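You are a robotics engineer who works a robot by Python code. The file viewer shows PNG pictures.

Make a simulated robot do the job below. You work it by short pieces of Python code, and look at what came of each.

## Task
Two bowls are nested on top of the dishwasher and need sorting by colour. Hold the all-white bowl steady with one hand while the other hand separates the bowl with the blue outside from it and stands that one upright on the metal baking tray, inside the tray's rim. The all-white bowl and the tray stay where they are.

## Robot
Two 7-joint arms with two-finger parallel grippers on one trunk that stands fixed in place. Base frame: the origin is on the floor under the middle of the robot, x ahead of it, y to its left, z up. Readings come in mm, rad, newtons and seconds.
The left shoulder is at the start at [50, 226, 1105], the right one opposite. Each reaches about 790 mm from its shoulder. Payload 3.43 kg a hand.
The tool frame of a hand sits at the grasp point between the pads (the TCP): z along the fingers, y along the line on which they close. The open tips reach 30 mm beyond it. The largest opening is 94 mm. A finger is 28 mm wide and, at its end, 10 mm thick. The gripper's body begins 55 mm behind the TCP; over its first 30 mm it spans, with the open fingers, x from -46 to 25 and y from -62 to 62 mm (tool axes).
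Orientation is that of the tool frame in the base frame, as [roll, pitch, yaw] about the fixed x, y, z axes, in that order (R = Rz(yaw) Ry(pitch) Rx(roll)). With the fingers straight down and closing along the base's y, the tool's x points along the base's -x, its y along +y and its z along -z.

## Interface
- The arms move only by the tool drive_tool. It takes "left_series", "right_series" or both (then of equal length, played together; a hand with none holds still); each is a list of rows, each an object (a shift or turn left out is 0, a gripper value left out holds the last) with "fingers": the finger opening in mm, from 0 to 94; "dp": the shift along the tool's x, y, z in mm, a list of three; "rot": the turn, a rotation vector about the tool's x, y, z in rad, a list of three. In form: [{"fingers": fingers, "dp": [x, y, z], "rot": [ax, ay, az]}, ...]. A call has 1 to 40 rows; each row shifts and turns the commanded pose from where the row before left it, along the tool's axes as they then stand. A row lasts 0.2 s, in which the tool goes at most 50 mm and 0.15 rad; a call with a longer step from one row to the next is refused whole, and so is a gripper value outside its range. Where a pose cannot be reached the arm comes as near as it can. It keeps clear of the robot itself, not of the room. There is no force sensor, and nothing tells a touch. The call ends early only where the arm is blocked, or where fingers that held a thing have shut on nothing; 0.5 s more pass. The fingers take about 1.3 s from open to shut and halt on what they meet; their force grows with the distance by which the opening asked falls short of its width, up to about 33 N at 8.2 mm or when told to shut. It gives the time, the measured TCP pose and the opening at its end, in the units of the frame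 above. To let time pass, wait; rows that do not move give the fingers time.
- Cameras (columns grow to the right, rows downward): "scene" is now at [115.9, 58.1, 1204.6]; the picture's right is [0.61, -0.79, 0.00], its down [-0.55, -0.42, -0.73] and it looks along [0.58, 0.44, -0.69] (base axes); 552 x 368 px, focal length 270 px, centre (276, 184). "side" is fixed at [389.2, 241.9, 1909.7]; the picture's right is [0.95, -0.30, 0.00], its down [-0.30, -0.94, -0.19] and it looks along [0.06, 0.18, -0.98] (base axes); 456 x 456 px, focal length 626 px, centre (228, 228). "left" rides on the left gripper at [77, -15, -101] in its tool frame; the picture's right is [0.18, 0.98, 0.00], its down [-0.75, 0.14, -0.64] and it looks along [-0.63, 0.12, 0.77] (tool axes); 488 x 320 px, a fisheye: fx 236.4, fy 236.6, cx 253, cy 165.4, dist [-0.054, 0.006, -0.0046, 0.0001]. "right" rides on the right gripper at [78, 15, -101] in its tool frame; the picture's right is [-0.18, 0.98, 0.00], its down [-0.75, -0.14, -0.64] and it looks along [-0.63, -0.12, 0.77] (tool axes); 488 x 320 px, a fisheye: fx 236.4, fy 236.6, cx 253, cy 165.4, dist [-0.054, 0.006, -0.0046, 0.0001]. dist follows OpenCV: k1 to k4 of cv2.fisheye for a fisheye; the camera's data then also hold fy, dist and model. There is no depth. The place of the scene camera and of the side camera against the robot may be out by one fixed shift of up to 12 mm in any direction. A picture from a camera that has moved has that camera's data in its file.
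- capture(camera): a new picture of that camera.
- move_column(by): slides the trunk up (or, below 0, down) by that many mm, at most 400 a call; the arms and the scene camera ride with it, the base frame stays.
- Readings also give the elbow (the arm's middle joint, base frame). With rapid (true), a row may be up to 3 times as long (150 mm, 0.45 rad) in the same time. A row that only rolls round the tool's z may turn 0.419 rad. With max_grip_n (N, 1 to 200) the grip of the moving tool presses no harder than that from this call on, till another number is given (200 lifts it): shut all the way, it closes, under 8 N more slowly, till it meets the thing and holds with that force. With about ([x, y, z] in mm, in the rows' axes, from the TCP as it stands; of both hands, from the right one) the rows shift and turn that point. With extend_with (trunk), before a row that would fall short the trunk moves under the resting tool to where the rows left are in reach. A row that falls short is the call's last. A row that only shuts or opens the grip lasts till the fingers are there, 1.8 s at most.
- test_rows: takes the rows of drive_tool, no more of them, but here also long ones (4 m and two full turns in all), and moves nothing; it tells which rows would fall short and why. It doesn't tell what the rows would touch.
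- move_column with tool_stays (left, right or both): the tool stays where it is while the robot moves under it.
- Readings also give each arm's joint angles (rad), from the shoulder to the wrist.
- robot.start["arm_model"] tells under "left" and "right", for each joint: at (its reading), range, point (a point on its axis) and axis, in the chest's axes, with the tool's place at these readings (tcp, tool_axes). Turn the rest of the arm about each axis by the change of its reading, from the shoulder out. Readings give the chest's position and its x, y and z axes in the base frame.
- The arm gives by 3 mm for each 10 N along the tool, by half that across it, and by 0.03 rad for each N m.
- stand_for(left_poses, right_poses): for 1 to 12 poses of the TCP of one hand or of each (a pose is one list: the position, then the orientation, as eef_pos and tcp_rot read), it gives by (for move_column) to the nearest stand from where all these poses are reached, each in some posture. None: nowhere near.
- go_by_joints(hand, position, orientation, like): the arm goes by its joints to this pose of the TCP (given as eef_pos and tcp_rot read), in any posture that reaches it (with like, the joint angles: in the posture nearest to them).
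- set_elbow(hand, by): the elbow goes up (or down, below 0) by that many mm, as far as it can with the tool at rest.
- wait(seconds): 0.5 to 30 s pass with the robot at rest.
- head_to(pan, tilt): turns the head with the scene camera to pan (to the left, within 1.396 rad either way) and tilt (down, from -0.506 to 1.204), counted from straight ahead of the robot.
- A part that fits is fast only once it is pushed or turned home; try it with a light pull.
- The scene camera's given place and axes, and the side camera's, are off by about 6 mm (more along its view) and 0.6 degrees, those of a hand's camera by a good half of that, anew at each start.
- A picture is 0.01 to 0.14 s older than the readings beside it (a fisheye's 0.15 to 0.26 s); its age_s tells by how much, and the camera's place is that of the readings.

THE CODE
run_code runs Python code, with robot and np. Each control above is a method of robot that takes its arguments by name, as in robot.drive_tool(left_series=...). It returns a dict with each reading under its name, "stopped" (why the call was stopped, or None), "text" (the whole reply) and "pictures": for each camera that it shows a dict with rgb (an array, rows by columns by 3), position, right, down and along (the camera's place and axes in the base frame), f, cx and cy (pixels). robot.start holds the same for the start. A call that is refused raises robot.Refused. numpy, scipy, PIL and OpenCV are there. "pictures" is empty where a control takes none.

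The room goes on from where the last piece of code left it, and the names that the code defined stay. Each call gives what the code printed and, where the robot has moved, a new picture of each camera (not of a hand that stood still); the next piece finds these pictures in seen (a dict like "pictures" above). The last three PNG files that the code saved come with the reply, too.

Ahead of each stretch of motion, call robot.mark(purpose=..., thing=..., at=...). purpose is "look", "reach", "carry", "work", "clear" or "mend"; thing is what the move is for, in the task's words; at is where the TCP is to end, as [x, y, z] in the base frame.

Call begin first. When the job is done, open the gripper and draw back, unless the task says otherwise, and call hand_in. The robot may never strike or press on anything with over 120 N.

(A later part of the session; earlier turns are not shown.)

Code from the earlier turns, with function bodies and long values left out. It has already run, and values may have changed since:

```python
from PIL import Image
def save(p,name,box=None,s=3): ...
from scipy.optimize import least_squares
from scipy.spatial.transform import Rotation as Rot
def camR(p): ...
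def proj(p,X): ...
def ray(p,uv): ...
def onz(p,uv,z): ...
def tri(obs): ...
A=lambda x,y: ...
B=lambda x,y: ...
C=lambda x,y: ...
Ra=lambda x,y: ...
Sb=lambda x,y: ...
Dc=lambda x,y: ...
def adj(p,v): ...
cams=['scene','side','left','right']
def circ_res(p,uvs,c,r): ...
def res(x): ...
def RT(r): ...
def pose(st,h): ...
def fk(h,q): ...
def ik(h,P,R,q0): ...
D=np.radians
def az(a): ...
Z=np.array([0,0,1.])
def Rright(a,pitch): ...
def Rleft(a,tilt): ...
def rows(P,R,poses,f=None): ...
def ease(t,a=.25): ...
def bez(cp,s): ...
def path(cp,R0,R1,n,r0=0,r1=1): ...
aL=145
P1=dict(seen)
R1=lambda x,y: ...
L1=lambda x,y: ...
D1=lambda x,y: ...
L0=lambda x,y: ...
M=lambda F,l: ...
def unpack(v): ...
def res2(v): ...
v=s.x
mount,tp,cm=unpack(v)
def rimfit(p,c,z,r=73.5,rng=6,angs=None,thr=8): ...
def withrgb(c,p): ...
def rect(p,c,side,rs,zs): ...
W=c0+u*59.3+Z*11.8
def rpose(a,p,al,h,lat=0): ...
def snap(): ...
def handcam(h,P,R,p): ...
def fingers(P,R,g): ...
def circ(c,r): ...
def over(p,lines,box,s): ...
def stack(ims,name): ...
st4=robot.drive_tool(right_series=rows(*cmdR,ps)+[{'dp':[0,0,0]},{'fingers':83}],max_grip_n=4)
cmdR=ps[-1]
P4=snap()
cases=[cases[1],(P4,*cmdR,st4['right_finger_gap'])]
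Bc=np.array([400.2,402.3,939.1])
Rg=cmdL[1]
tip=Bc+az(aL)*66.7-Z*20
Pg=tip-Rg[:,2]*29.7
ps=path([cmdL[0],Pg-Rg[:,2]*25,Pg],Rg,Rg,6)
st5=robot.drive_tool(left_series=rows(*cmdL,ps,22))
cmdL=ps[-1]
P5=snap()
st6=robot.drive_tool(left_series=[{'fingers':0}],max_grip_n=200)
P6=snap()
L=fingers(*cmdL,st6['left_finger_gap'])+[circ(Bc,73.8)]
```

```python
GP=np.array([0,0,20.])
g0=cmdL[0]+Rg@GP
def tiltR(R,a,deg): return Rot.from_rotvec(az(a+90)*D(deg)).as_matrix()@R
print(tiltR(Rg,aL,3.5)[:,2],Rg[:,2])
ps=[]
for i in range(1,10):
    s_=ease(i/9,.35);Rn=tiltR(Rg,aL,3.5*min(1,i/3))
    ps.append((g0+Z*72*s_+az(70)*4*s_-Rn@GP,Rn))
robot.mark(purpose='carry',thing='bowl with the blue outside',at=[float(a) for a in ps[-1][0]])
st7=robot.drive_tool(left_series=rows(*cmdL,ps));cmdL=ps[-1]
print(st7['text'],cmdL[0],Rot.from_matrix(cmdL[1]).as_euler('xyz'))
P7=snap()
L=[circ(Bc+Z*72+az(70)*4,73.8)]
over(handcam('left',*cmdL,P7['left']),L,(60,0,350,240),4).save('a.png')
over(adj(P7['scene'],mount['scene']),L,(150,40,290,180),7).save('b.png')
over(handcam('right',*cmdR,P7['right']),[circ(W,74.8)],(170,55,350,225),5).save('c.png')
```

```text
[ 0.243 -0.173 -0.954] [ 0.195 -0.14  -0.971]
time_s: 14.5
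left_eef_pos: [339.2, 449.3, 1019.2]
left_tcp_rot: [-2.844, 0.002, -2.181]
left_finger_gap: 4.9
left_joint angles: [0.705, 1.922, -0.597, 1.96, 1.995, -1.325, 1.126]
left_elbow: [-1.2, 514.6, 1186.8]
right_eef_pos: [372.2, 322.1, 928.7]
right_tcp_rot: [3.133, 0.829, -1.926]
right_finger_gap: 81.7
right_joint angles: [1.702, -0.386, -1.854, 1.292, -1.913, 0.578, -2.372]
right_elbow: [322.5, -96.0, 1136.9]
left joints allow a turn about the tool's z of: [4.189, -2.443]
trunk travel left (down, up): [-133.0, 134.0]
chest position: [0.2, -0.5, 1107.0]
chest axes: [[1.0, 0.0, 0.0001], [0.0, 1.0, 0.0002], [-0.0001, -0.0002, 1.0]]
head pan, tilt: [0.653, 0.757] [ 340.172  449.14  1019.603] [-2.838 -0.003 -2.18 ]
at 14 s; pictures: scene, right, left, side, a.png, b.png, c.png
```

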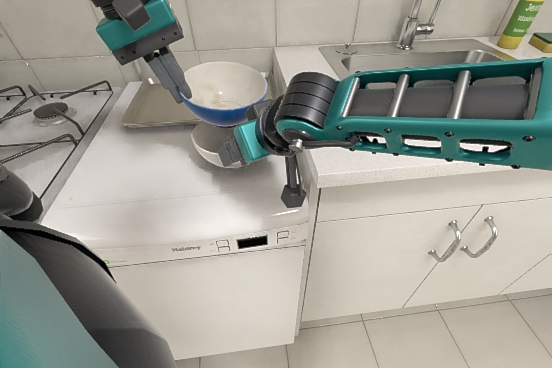

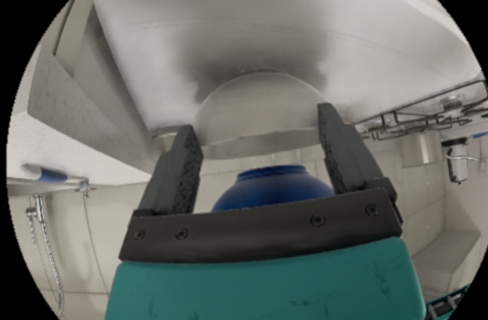

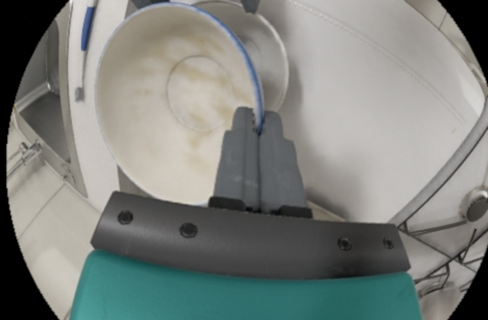

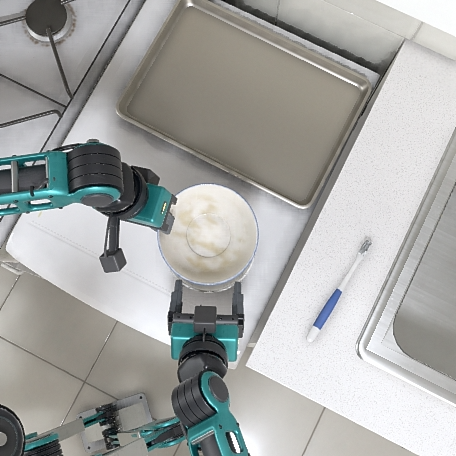

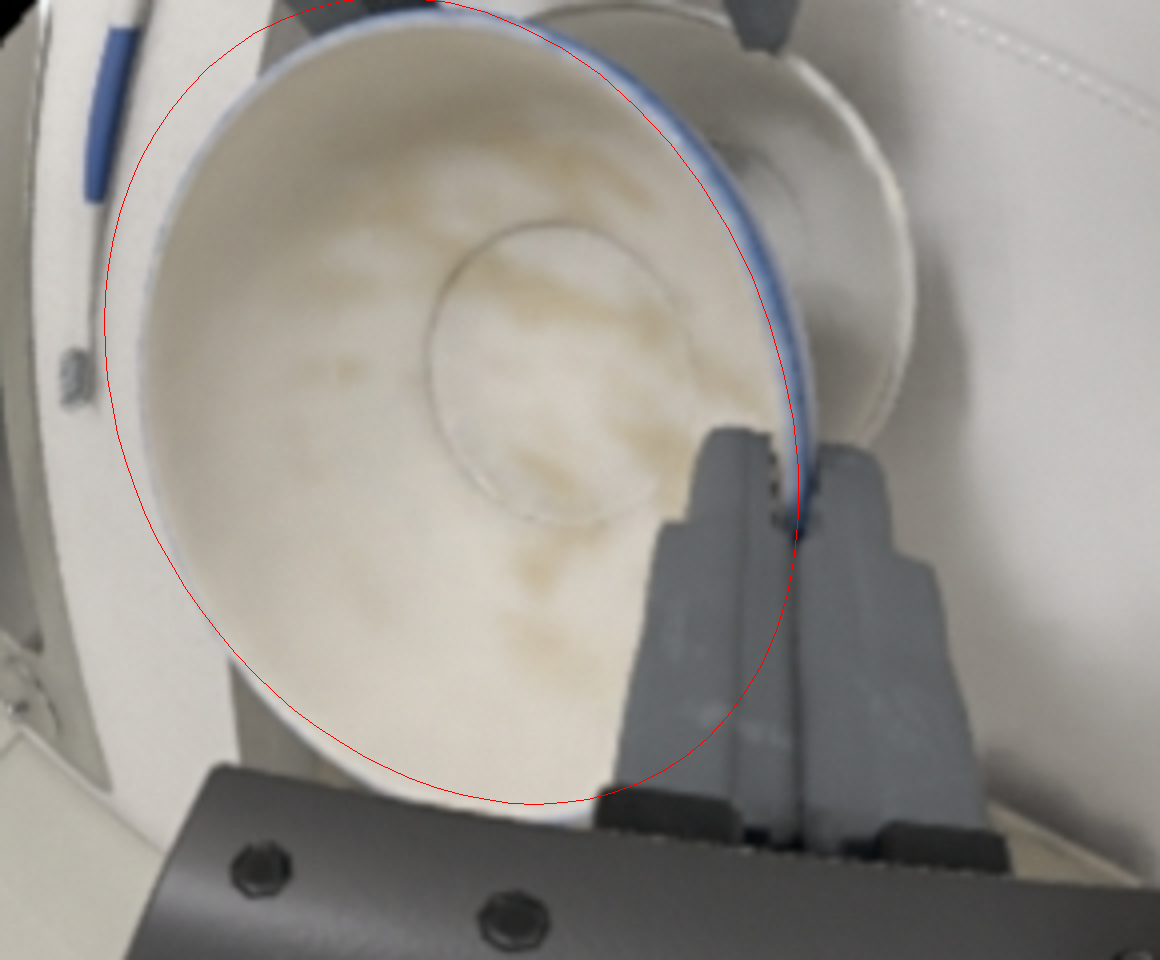

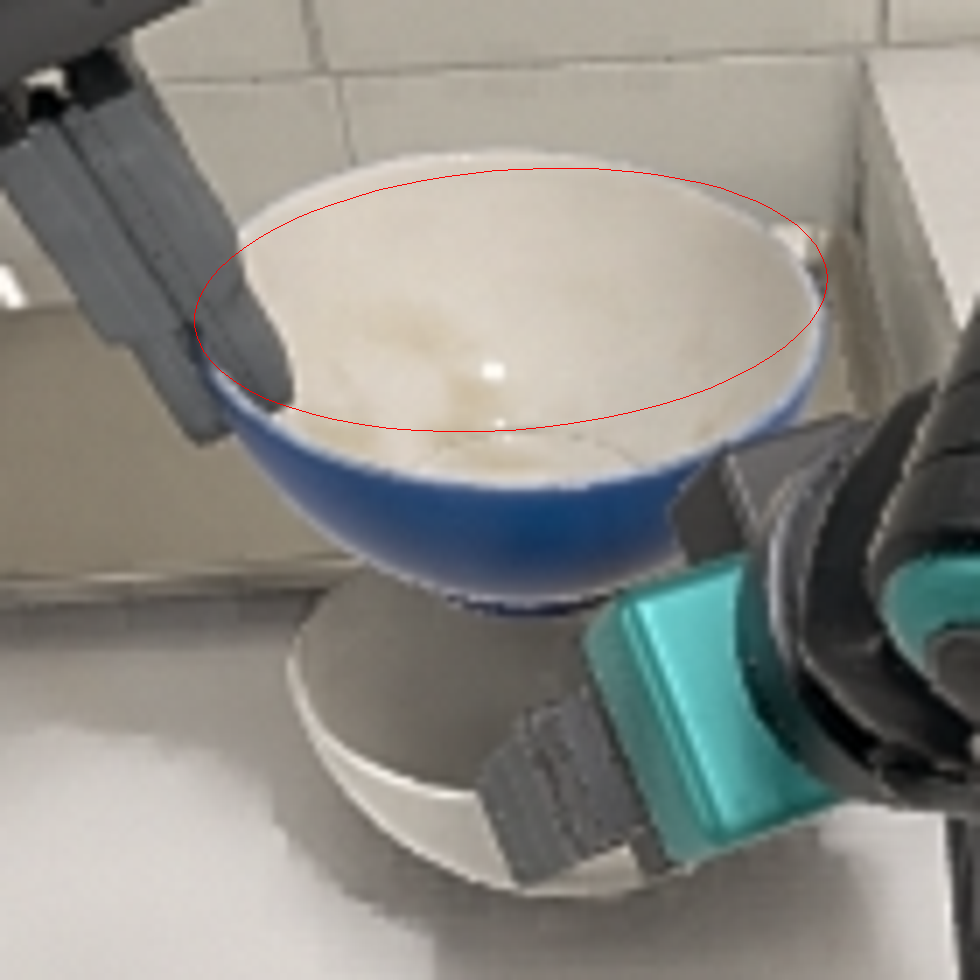

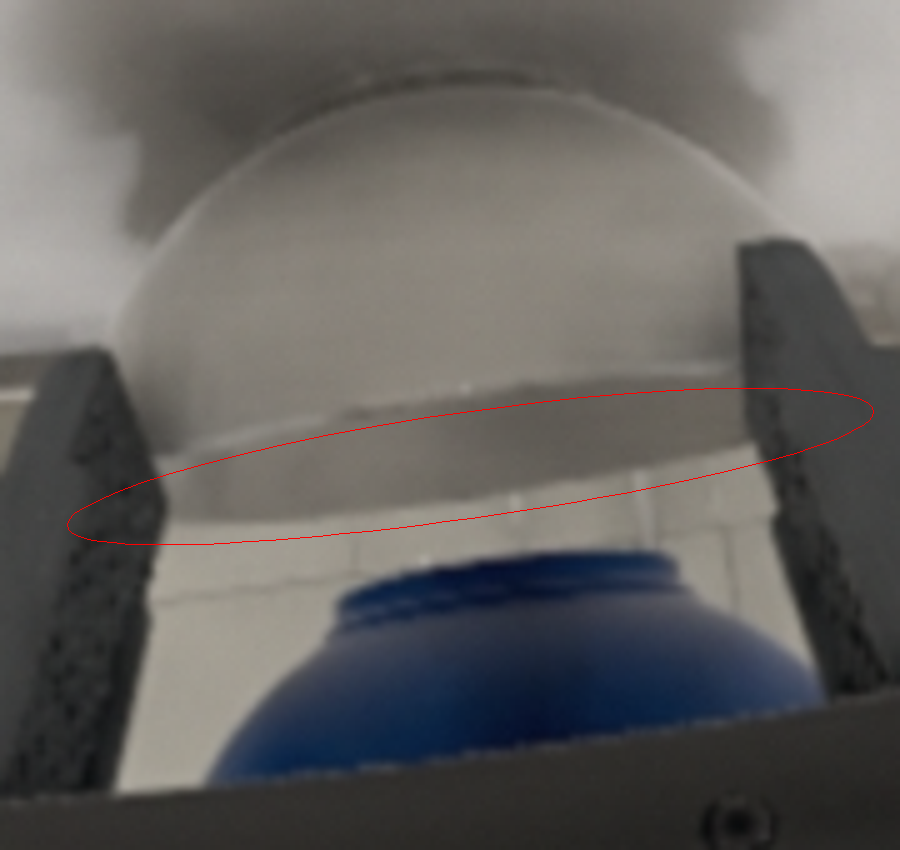

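```python
La=lambda x,y:(60+x/4-.5,y/4-.5)
Sc=lambda x,y:(150+x/7-.5,40+y/7-.5)
def circ3(c,tl,r,n=721,h=0):
    t=np.linspace(0,2*np.pi,n);R=Rot.from_rotvec([tl[0],tl[1],0]).as_matrix()
    return np.array(c)+np.c_[r*np.cos(t),r*np.sin(t),h+0*t]@R.T
def cres(p,uvs,X):
    U=proj(p,X);out=[]
    for uv in uvs:
        i=np.linalg.norm(U[:-1]-uv,axis=1).argmin();tt=U[i+1]-U[i];tt/=np.linalg.norm(tt);e=uv-U[i];out.append(tt[0]*e[1]-tt[1]*e[0])
    return np.array(out)
cl=handcam('left',*cmdL,P7['left']);csn=adj(P7['scene'],mount['scene']);csd=withrgb(cm[1,'side'],P7['side'])
f,_,_=rimfit(csd,[400,405],1003,rng=7);print(f)
obs=[(cl,M(La,[(440,6),(340,30),(250,90),(180,185),(145,290),(139,400),(160,520),(210,630),(290,725),(380,790),(560,42),(650,110),(730,210),(783,330)])),
(csn,M(Sc,[(250,220),(340,173),(430,152),(520,149),(620,163),(720,196),(790,246),(825,320),(795,395),(730,445),(640,478),(530,488),(420,478),(330,455)])),
(csd,list(proj(csd,[np.r_[f[:2],1003]+(f[2]+.3)*az(a) for a in range(-160,110,25)])))]
inn=M(La,[(550,222),(480,250),(435,320),(432,400),(470,475),(540,520),(620,240),(670,295)])
def fb(w): return np.concatenate([cres(p,uv,circ3(w[:3],w[3:5],73.8)) for p,uv in obs]+[.3*cres(cl,inn,circ3(w[:3],w[3:5],w[5],h=w[6]))])
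sb=least_squares(fb,[400,405,1003,0,0,34,-56],x_scale=[1,1,1,.01,.01,1,1]);wb=sb.x;print(wb,sb.fun.std(),np.degrees(wb[3:5]))
nb=Rot.from_rotvec([wb[3],wb[4],0]).apply(Z);print(nb,nb@az(aL),nb@az(aL+90))
# foot ring from the right camera
Rc=lambda x,y:(170+x/5-.5,55+y/5-.5)
cr=handcam('right',*pose(st7,'right'),P7['right'])
wo=[(cl,M(La,[(620,2),(700,12),(810,66),(870,130),(908,220),(917,310),(900,390)])),(csn,M(Sc,[(320,592),(287,660),(315,735),(380,782),(460,802)])),
(cr,M(Rc,[(200,445),(300,418),(400,398),(500,384),(600,374),(700,371),(220,522),(320,519),(420,507),(520,493),(620,473),(720,451)]))]
sw=least_squares(lambda w:np.concatenate([cres(p,uv,circ3(w[:3],w[3:5],74.8)) for p,uv in wo]),[400,405,915,0,0],x_scale=[1,1,1,.01,.01]);print('white',sw.x,sw.fun.std())
fo=M(Rc,[(345,598),(400,577),(480,561),(560,552),(640,550),(672,555)])
sf=least_squares(lambda w:cres(cr,fo,circ3(wb[:3],wb[3:5],34,h=w[0])),[-68]);print('foot',sf.x,sf.fun)
over(cr,[circ3(wb[:3],wb[3:5],34,h=sf.x[0]),circ3(sw.x[:3],sw.x[3:],74.8),circ3(sw.x[:3],sw.x[3:],36,h=-68)],(170,55,350,225),5).save('c.png')
```

```text
[402.592 408.114  73.95 ]
[ 403.078  407.125 1006.237    0.146   -0.031   34.465  -58.806] 0.4914172512697487 [ 8.38  -1.767]
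[-0.031 -0.146  0.989] -0.0584137563866615 0.13698986926137557
white [402.801 405.231 912.625   0.004   0.005] 0.5171142326654741
foot [-69.89] [-0.775 -0.376 -0.138  0.046  0.461  0.908]
at 14 s; pictures: c.png
```

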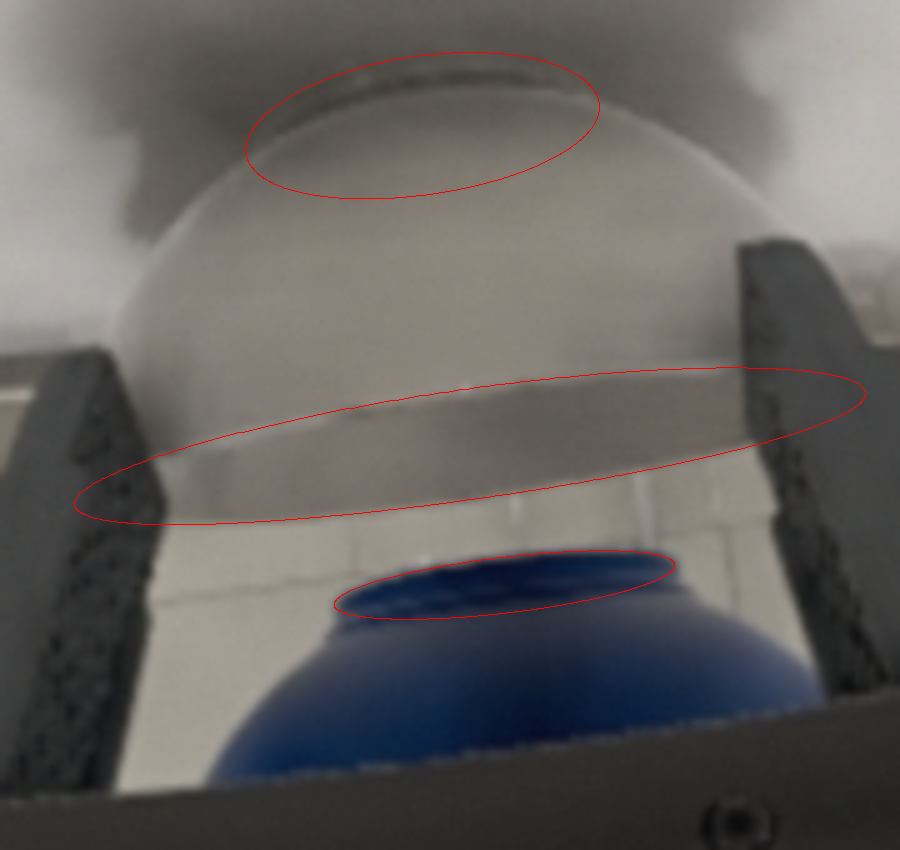

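```python
c0s={c:cm[0,c] for c in cams}
print('floor BR',tri([(c0s['scene'],A(838,143)),(c0s['side'],B(722,184)),(c0s['left'],C(488,790))]))
print('floor BL',tri([(c0s['scene'],A(252,172)),(c0s['side'],B(375,14)),(c0s['left'],C(918,585))]))
print('dots end',tri([(c0s['scene'],A(975,680)),(c0s['side'],B(478,657)),(c0s['left'],C(38,222)),(c0s['right'],Ra(205,465))]))
ft=M(R1,[(385,165),(440,135),(520,113),(600,105),(680,110),(740,128)])
print('white foot',least_squares(lambda w:cres(cm[1,'right'],ft,circ3([v[28],v[29],w[0]],[0,0],35)),[846]).x)
tc=np.mean([onz(c0s['side'],uv,848) for uv in (B(246,222),B(606,402),B(722,182),B(375,14))],0);print('tray centre',tc)
# bowl in the (commanded) tool frame
bT=cmdL[1].T@(wb[:3]-cmdL[0]); nT=cmdL[1].T@nb
Rlev=Rot.from_rotvec([-wb[3],-wb[4],0]).as_matrix()@cmdL[1]
for yaw,back in ((30,12),(40,10),(50,10)):
    Rp=Rot.from_rotvec(Z*D(yaw)).as_matrix()@Rlev
    cb=tc-az(43.7)*back+Z*(70+14)
    bp=path([wb[:3],wb[:3]+(cb-wb[:3])*[.45,.45,0]+Z*12,cb+Z*75,cb],cmdL[1],Rp,14,0,.9)
    ps=[(p-r@bT,r) for p,r in bp]
    q,e=ik('left',ps[-1][0]-Z*16,Rp,np.array(st7['left_joint angles']))
    print(yaw,ps[-1][0],q,round(e,2),fk('left',q)[2][3],robot.test_rows(left_series=rows(*cmdL,ps+[(ps[-1][0]-Z*18,Rp),(ps[-1][0]-Rp[:,2]*80,Rp)]))['text'])
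print([(int(np.linalg.norm((p-wb[:3])[:2])),int(p[2]-70)) for p,r in bp])
```

```text
floor BR (array([740.914, 596.298, 854.384]), [array([-0., -0.]), array([-0.4, -0.7]), array([-0.5, -0.1])])
floor BL (array([497.806, 846.974, 855.878]), [array([ 0.7, -0.2]), array([0.4, 0. ]), array([ 0.6, -0.7])])
dots end (array([408.182, 264.33 , 844.388]), [array([-2.5,  0.7]), array([1.9, 1.8]), array([-0.4,  0.6]), array([0.6, 0.1])])
white foot [845.909]
tray centre [537.453 646.525 848.   ]
30 [452.771 644.761 941.028] [ 1.058  1.278 -0.762  0.834  1.57  -1.48   0.989] 0.03 [ 144.322  512.955 1068.46 ] every row is in reach
40 [454.238 632.846 941.028] [ 0.94   1.343 -0.721  1.012  1.575 -1.39   1.269] 0.02 [ 123.863  519.08  1069.532] every row is in reach
50 [456.568 619.754 941.028] [ 0.864  1.388 -0.701  1.155  1.542 -1.32   1.549] 0.01 [ 110.802  522.49  1072.9  ] every row is in reach
[(4, 936), (19, 937), (44, 939), (78, 940), (113, 939), (146, 936), (177, 931), (204, 924), (228, 914), (246, 901), (258, 886), (263, 873), (264, 865), (264, 862)]
at 14 s; pictures: scene, side
```

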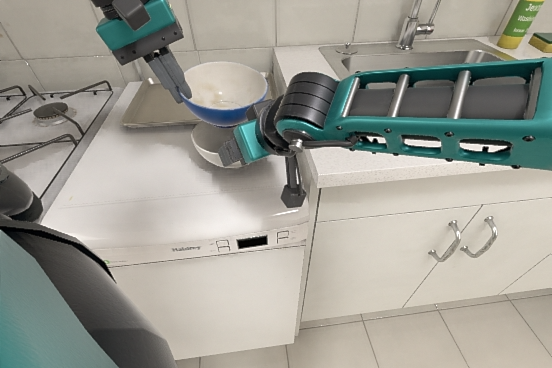

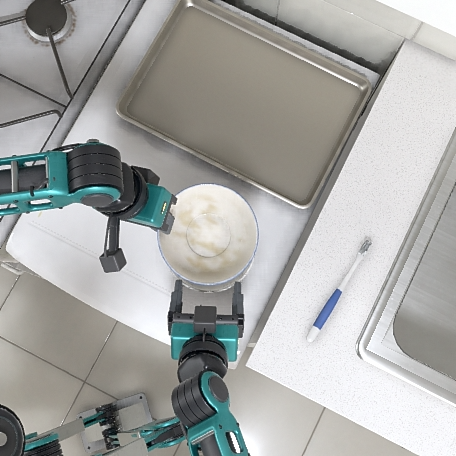

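```python
ps=[rpose(70,43,53.0,1.5,.5)]
robot.mark(purpose='work',thing='all-white bowl',at=[float(a) for a in ps[-1][0]])
st8=robot.drive_tool(right_series=rows(*cmdR,ps,78),max_grip_n=2.5);cmdR=ps[-1]
print(st8['right_finger_gap'],st8['left_finger_gap'],st8['right_eef_pos'],st8['stopped'])
if abs(st8['left_finger_gap']-st7['left_finger_gap'])<.5 and not st8['stopped']:
    Rp=Rot.from_rotvec(Z*D(38)).as_matrix()@Rlev
    cb=tc-az(43.7)*8+Z*(70+16)
    bp=path([wb[:3],wb[:3]+(cb-wb[:3])*[.45,.45,0]+Z*14,cb+Z*75,cb],cmdL[1],Rp,14,0,.9)
    ps=[(p-r@bT,r) for p,r in bp]
    robot.mark(purpose='carry',thing='bowl with the blue outside',at=[float(a) for a in ps[-1][0]-Z*16])
    st9=robot.drive_tool(left_series=rows(*cmdL,ps),max_grip_n=200);cmdL=ps[-1]
    print(st9['text'],cmdL[0],Rot.from_matrix(cmdL[1]).as_euler('xyz'))
    P9=snap()
    L=[circ(cb,73.8)]
    over(handcam('left',*cmdL,P9['left']),L,(60,0,350,240),4).save('a.png')
    over(adj(P9['scene'],mount['scene']),L+[circ(cb-Z*70,34)],(150,40,290,180),7).save('b.png')
    over(handcam('right',*pose(st9,'right'),P9['right']),[circ3(sw.x[:3],sw.x[3:],74.8)],(170,55,350,225),5).save('c.png')
```

```text
79.4 4.9 [372.0, 321.9, 928.5] None
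time_s: 18.0
left_eef_pos: [455.0, 635.4, 942.6]
left_tcp_rot: [-2.78, -0.142, -1.527]
left_finger_gap: 4.9
left_joint angles: [0.822, 1.22, -0.304, 0.969, 1.319, -1.583, 1.196]
left_elbow: [143.1, 509.5, 1046.5]
right_eef_pos: [373.1, 322.6, 926.2]
right_tcp_rot: [3.139, 0.826, -1.922]
right_finger_gap: 78.6
right_joint angles: [1.7, -0.387, -1.857, 1.292, -1.918, 0.578, -2.37]
right_elbow: [325.6, -92.6, 1132.6]
left joints allow a turn about the tool's z of: [4.189, -1.745]
trunk travel left (down, up): [-133.0, 134.0]
chest position: [-0.7, 0.4, 1105.5]
chest axes: [[1.0, 0.0, 0.0], [0.0, 1.0, 0.0], [0.0, 0.0, 1.0]]
head pan, tilt: [0.653, 0.757] [455.494 636.883 943.028] [-2.779 -0.141 -1.521]
at 18 s; pictures: scene, right, left, side, a.png, b.png, c.png
```

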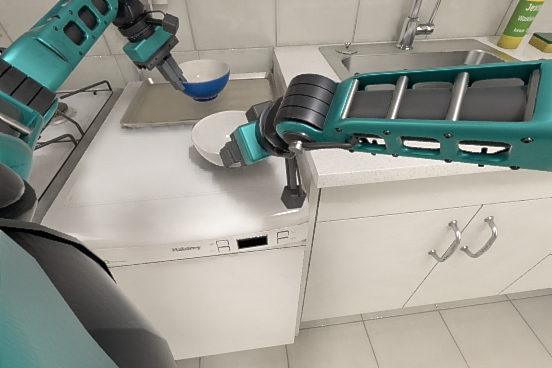

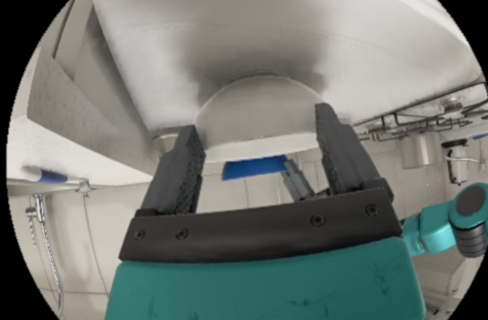

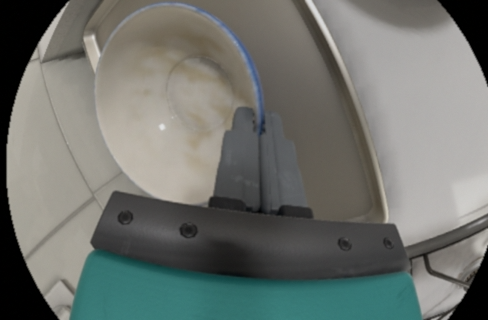

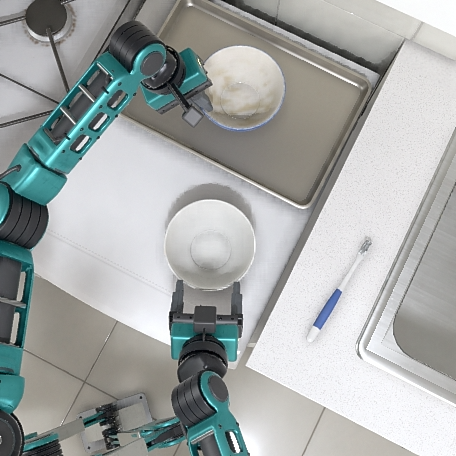

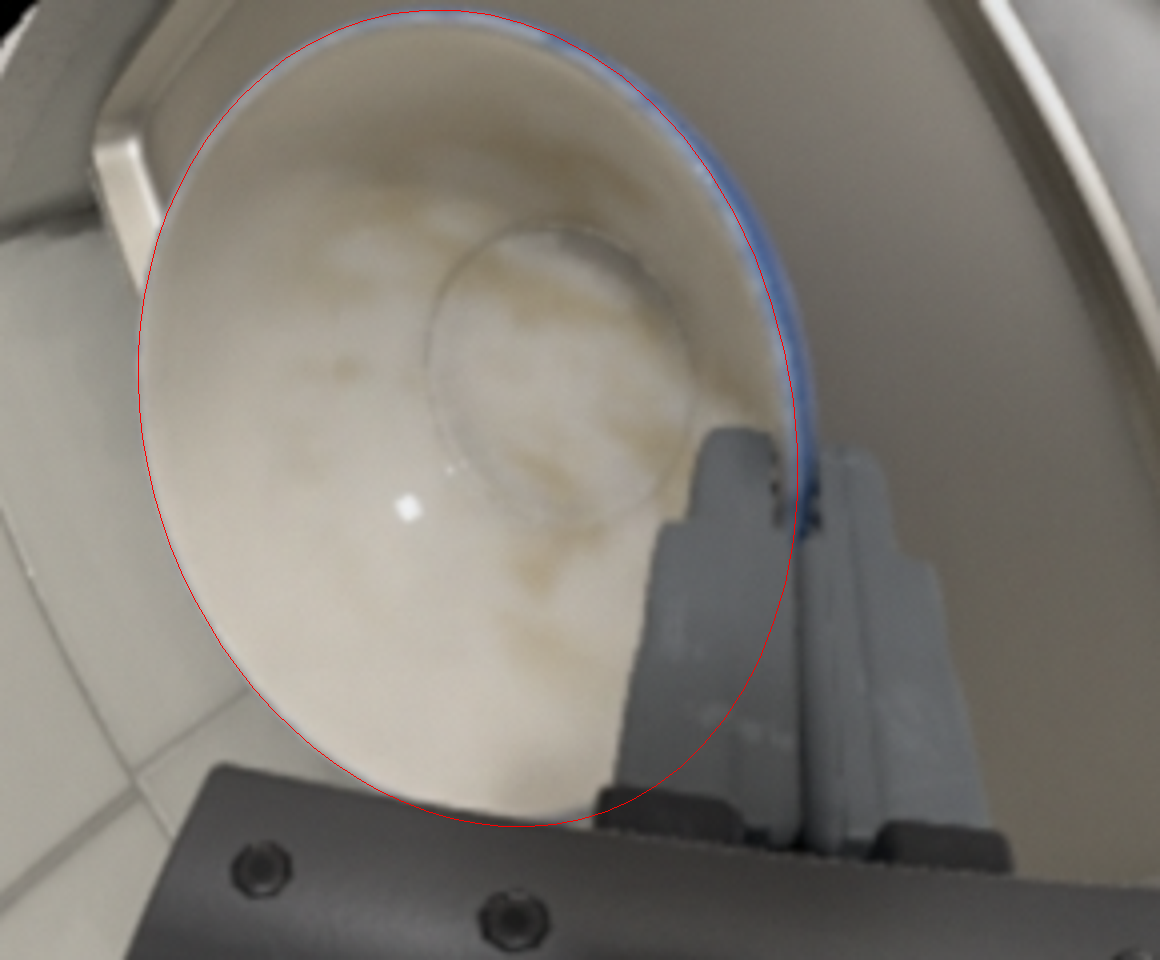

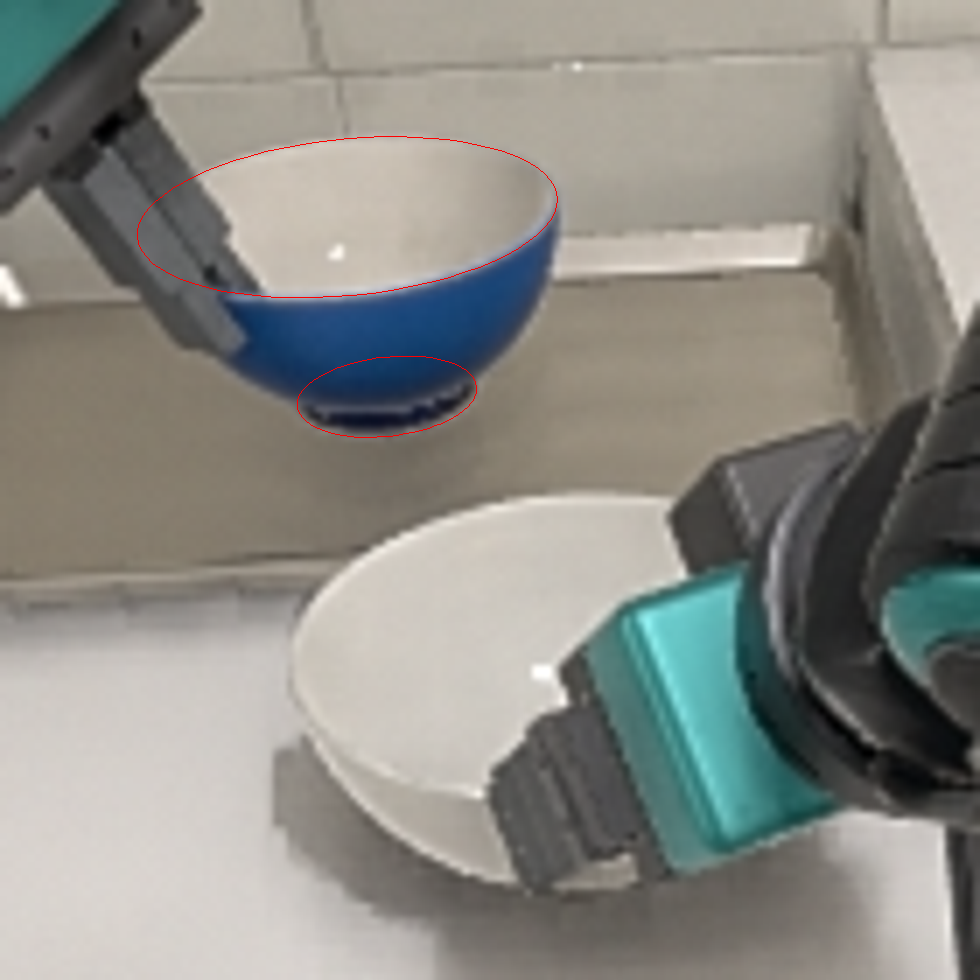

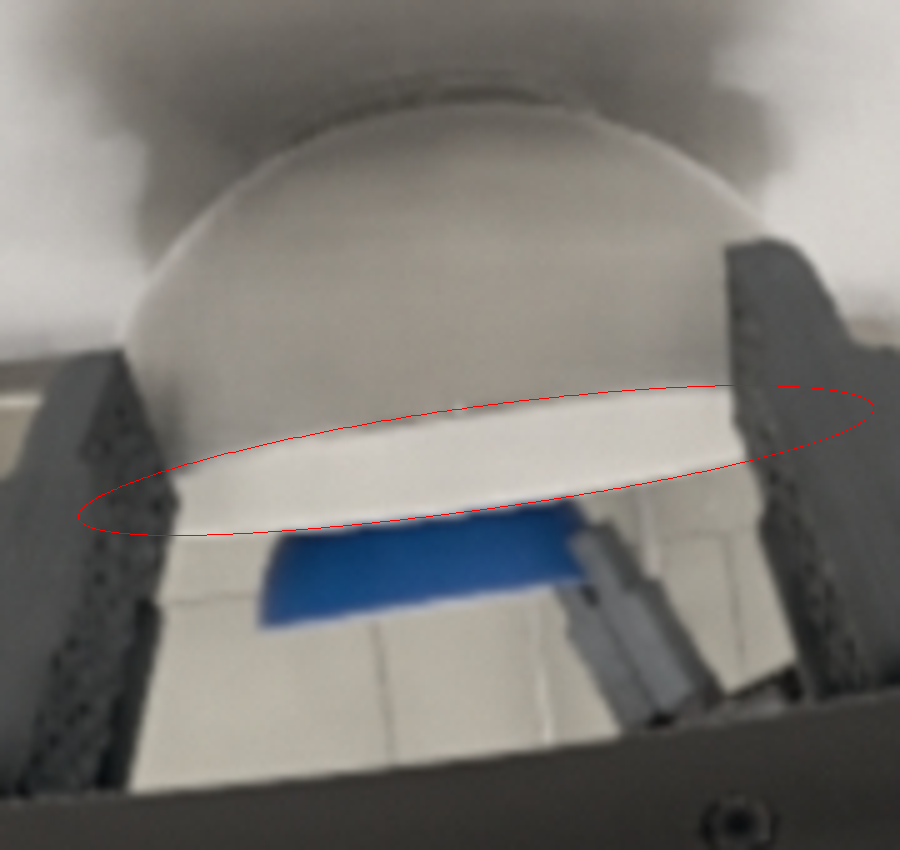

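```python
ps=[(cmdL[0]-Z*d_,cmdL[1]) for d_ in (4,10,14.5,17.5,19.5)]
robot.mark(purpose='carry',thing='bowl with the blue outside',at=[float(a) for a in ps[-1][0]])
st10=robot.drive_tool(left_series=rows(*cmdL,ps));cmdL=ps[-1]
print(st10['text'],cmdL[0],Rot.from_matrix(cmdL[1]).as_euler('xyz'))
P10=snap()
cb2=cb-Z*19.5;L=[circ(cb2,73.8)]
over(handcam('left',*cmdL,P10['left']),L,(60,0,350,240),4).save('a.png')
over(adj(P10['scene'],mount['scene']),L+[circ(cb2-Z*70,34)],(150,40,290,180),7).save('b.png')
over(handcam('right',*pose(st10,'right'),P10['right']),L,(170,55,350,225),5).save('c.png')
```

```text
time_s: 19.1
left_eef_pos: [456.1, 636.1, 926.7]
left_tcp_rot: [-2.775, -0.142, -1.526]
left_finger_gap: 4.9
left_joint angles: [0.768, 1.216, -0.29, 0.965, 1.337, -1.539, 1.183]
left_elbow: [138.5, 512.8, 1041.0]
right_eef_pos: [373.0, 322.5, 926.1]
right_tcp_rot: [3.139, 0.826, -1.922]
right_finger_gap: 78.6
right_joint angles: [1.698, -0.387, -1.857, 1.29, -1.916, 0.576, -2.37]
right_elbow: [324.1, -92.9, 1135.4]
left joints allow a turn about the tool's z of: [4.189, -1.745]
trunk travel left (down, up): [-133.0, 134.0]
chest position: [-1.0, -0.0, 1105.6]
chest axes: [[1.0, 0.0, 0.0003], [0.0, 1.0, 0.0005], [-0.0003, -0.0005, 1.0]]
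head pan, tilt: [0.653, 0.757] [455.494 636.883 923.528] [-2.779 -0.141 -1.521]
at 19 s; pictures: scene, left, side, a.png, b.png, c.png
```

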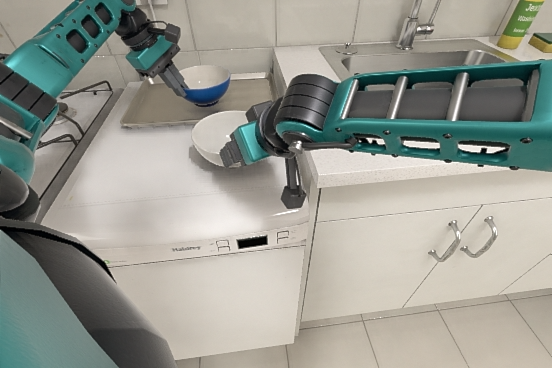

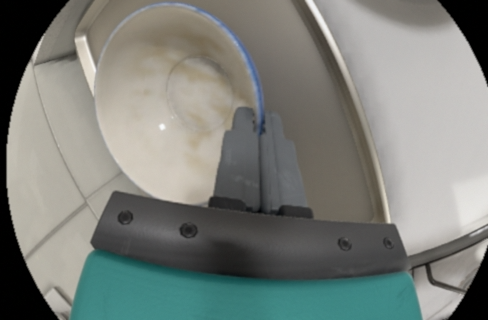

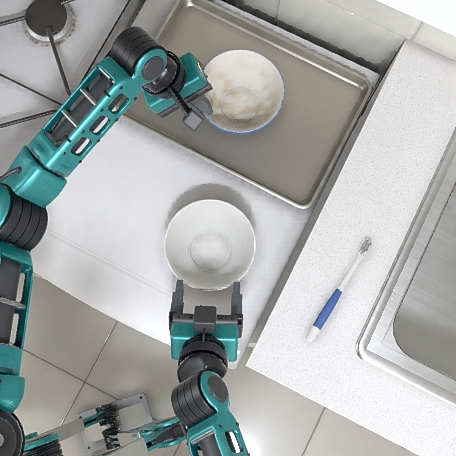

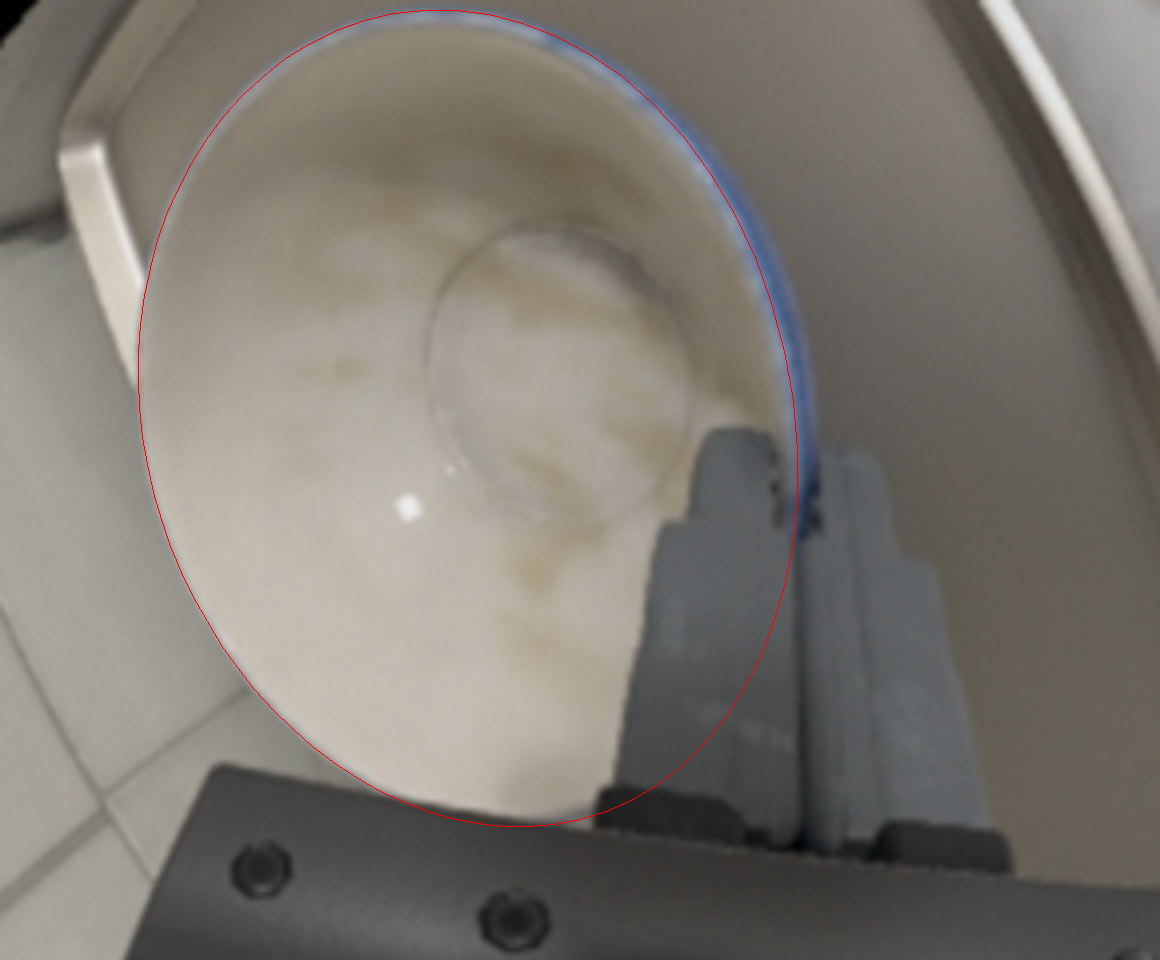

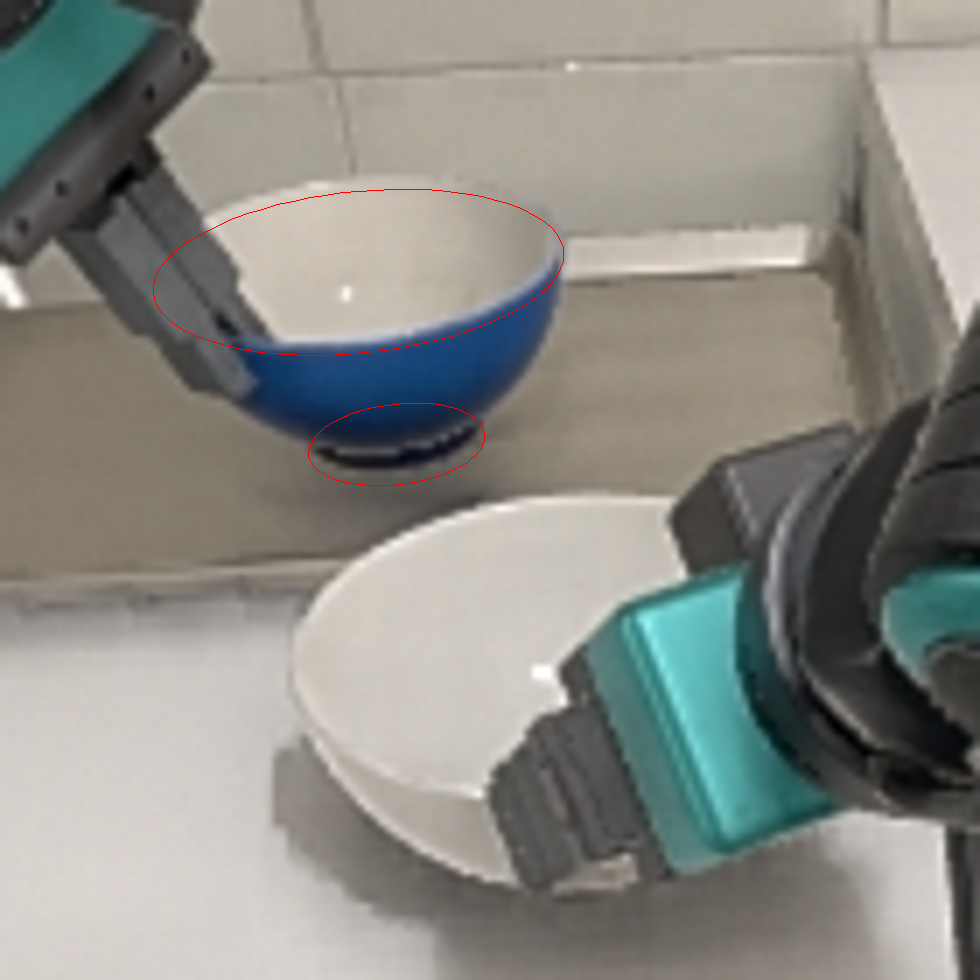

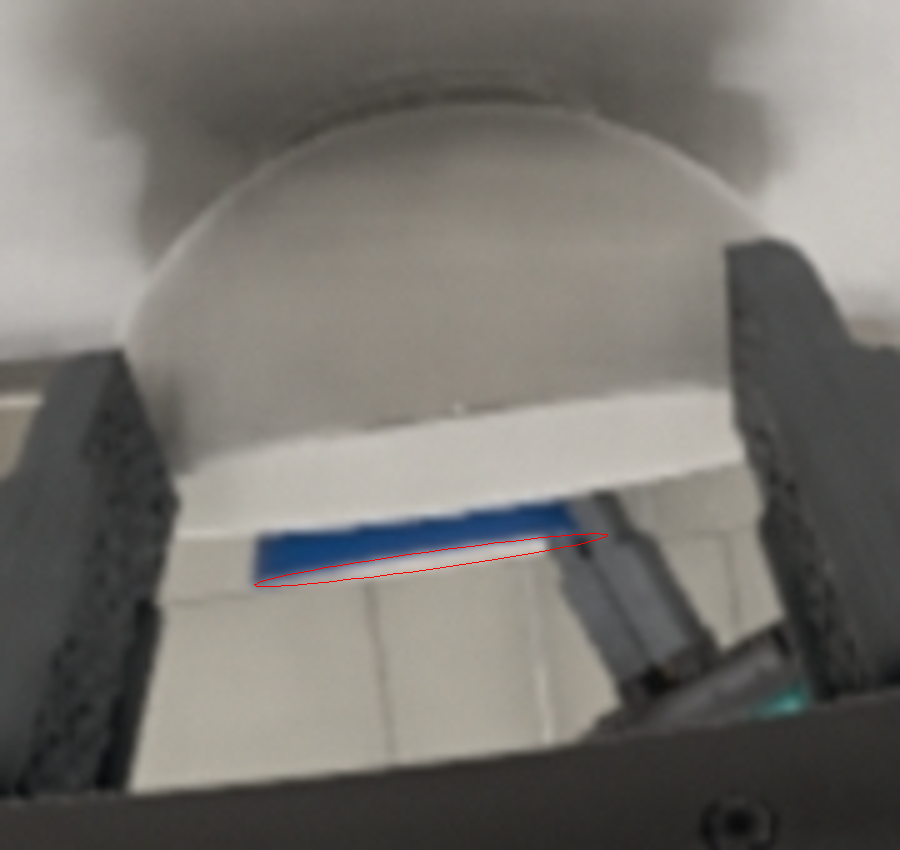

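```python
eL=cmdL[0]-cmdL[1][:,2]*120+np.array([-25,-45,10]);eR=cmdR[0]-cmdR[1][:,2]*105+np.array([0,-10,10])
pl=path([cmdL[0],cmdL[0]-cmdL[1][:,2]*80,eL],cmdL[1],cmdL[1],9)
pr=path([cmdR[0],cmdR[0]-cmdR[1][:,2]*50,eR],cmdR[1],cmdR[1],9)
lr=rows(*cmdL,pl,[32,36,44,56,70,84,94,94,94]);rr=rows(*cmdR,pr,94)
t=robot.test_rows(left_series=lr,right_series=rr)['text'];print(t)
if 'every row is in reach' in t:
    robot.mark(purpose='clear',thing='bowl with the blue outside',at=[float(a) for a in eL])
    st11=robot.drive_tool(left_series=[{'fingers':32},{'dp':[0,0,0]}]+lr,right_series=[{'dp':[0,0,0]},{'dp':[0,0,0]}]+rr)
    print(st11['text'])
    P11=snap()
    csd=withrgb(cm[1,'side'],P11['side'])
    print(rimfit(csd,cb[:2],918),tc)
    over(csd,[circ(v[28:31],74.8)],(100,0,400,320),3).save('a.png')
    over(adj(P11['scene'],mount['scene']),[],(110,40,300,185),6).save('b.png')
    Image.fromarray(((np.asarray(P11['side']['rgb']).astype(int)+np.asarray(P1['side']['rgb']))//2).astype(np.uint8)).resize((912,912),Image.BICUBIC).save('c.png')
```

```text
every row is in reach
time_s: 22.2
left_eef_pos: [387.0, 604.4, 1043.4]
left_tcp_rot: [-2.779, -0.139, -1.522]
left_finger_gap: 94.2
left_joint angles: [0.532, 1.681, -0.274, 1.328, 1.812, -1.52, 1.386]
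left_elbow: [53.0, 525.3, 1140.0]
right_eef_pos: [346.3, 240.8, 1007.1]
right_tcp_rot: [-3.133, 0.819, -1.915]
right_finger_gap: 93.5
right_joint angles: [1.902, -0.105, -1.731, 1.728, -1.904, 0.703, -2.238]
right_elbow: [335.5, -173.1, 1197.6]
left joints allow a turn about the tool's z of: [4.363, -2.094]
right joints allow a turn about the tool's z of: [5.061, -1.222]
trunk travel left (down, up): [-133.0, 134.0]
chest position: [-0.7, 0.5, 1105.7]
chest axes: [[1.0, 0.0, -0.0001], [0.0, 1.0, -0.0001], [0.0001, 0.0001, 1.0]]
head pan, tilt: [0.653, 0.757]
(array([529.6  , 638.402,  73.345]), 72, np.float64(0.31)) [537.453 646.525 848.   ]
at 22 s; pictures: scene, right, left, side, a.png, b.png, c.png
```

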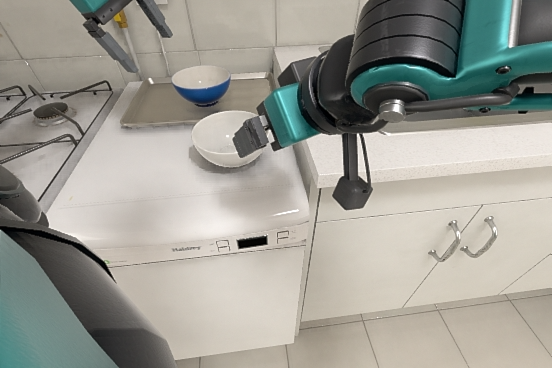

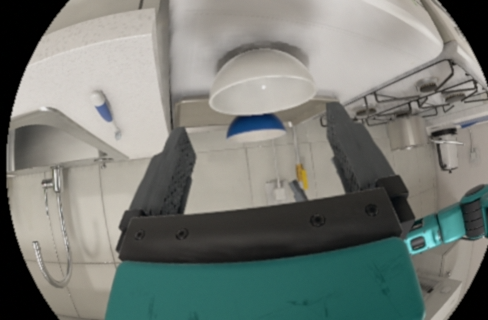

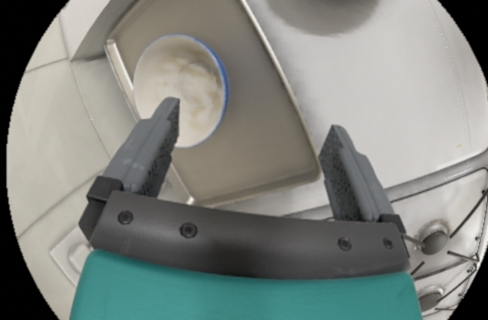

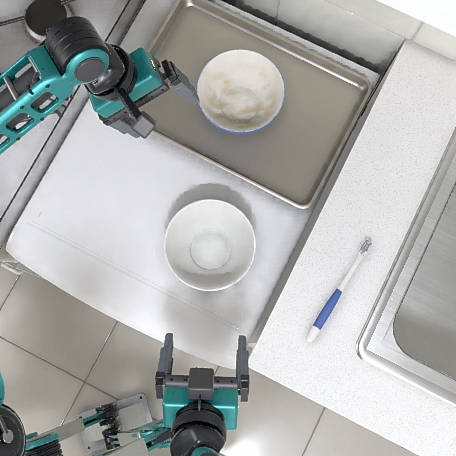

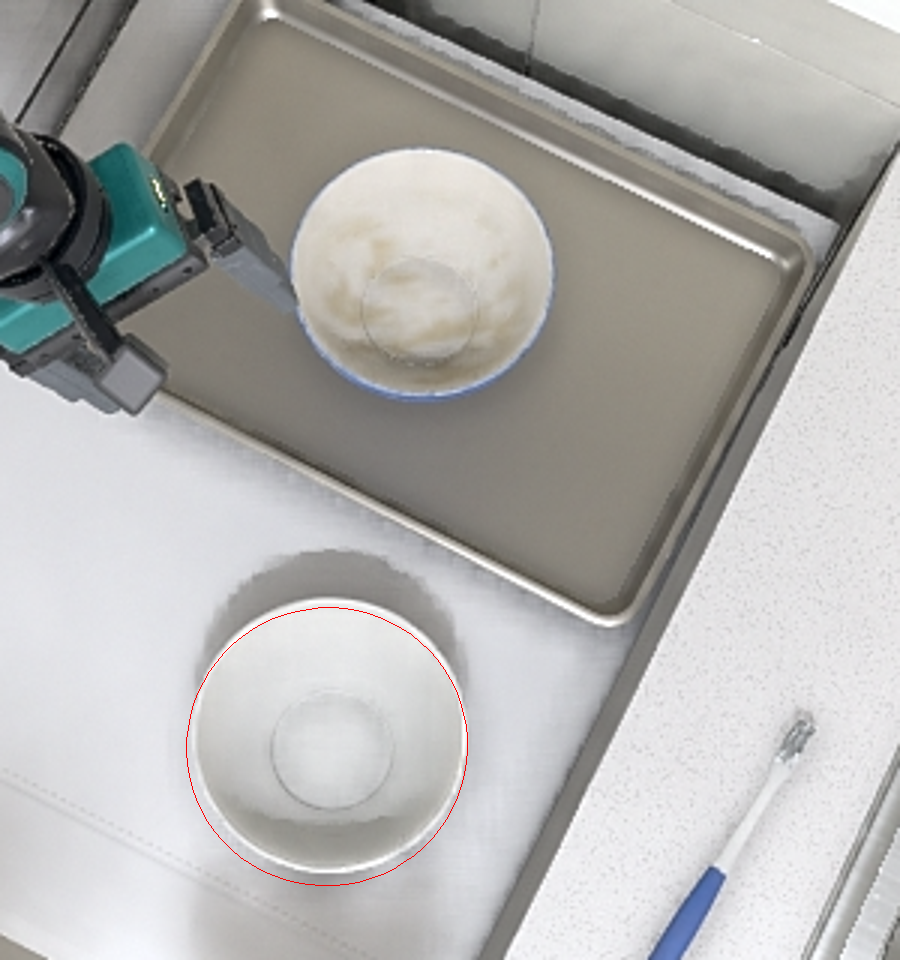

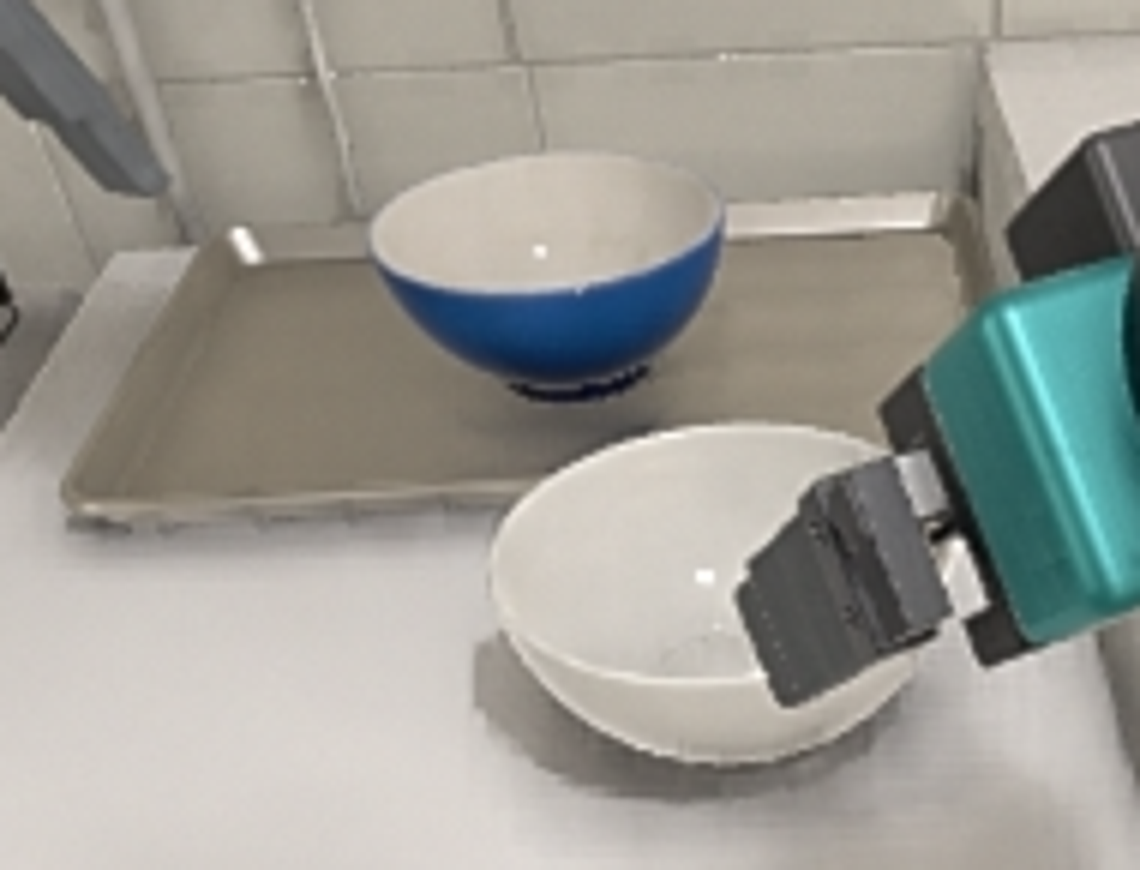

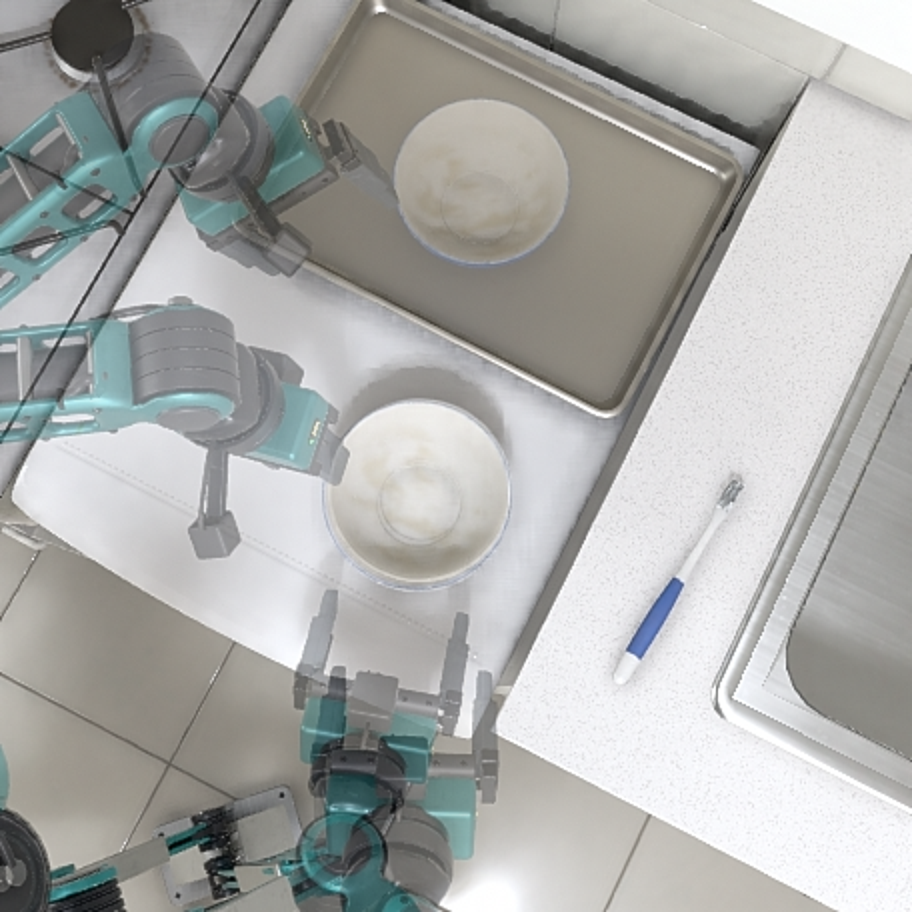

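Request:
hand_in()

```text
Handed in.
```

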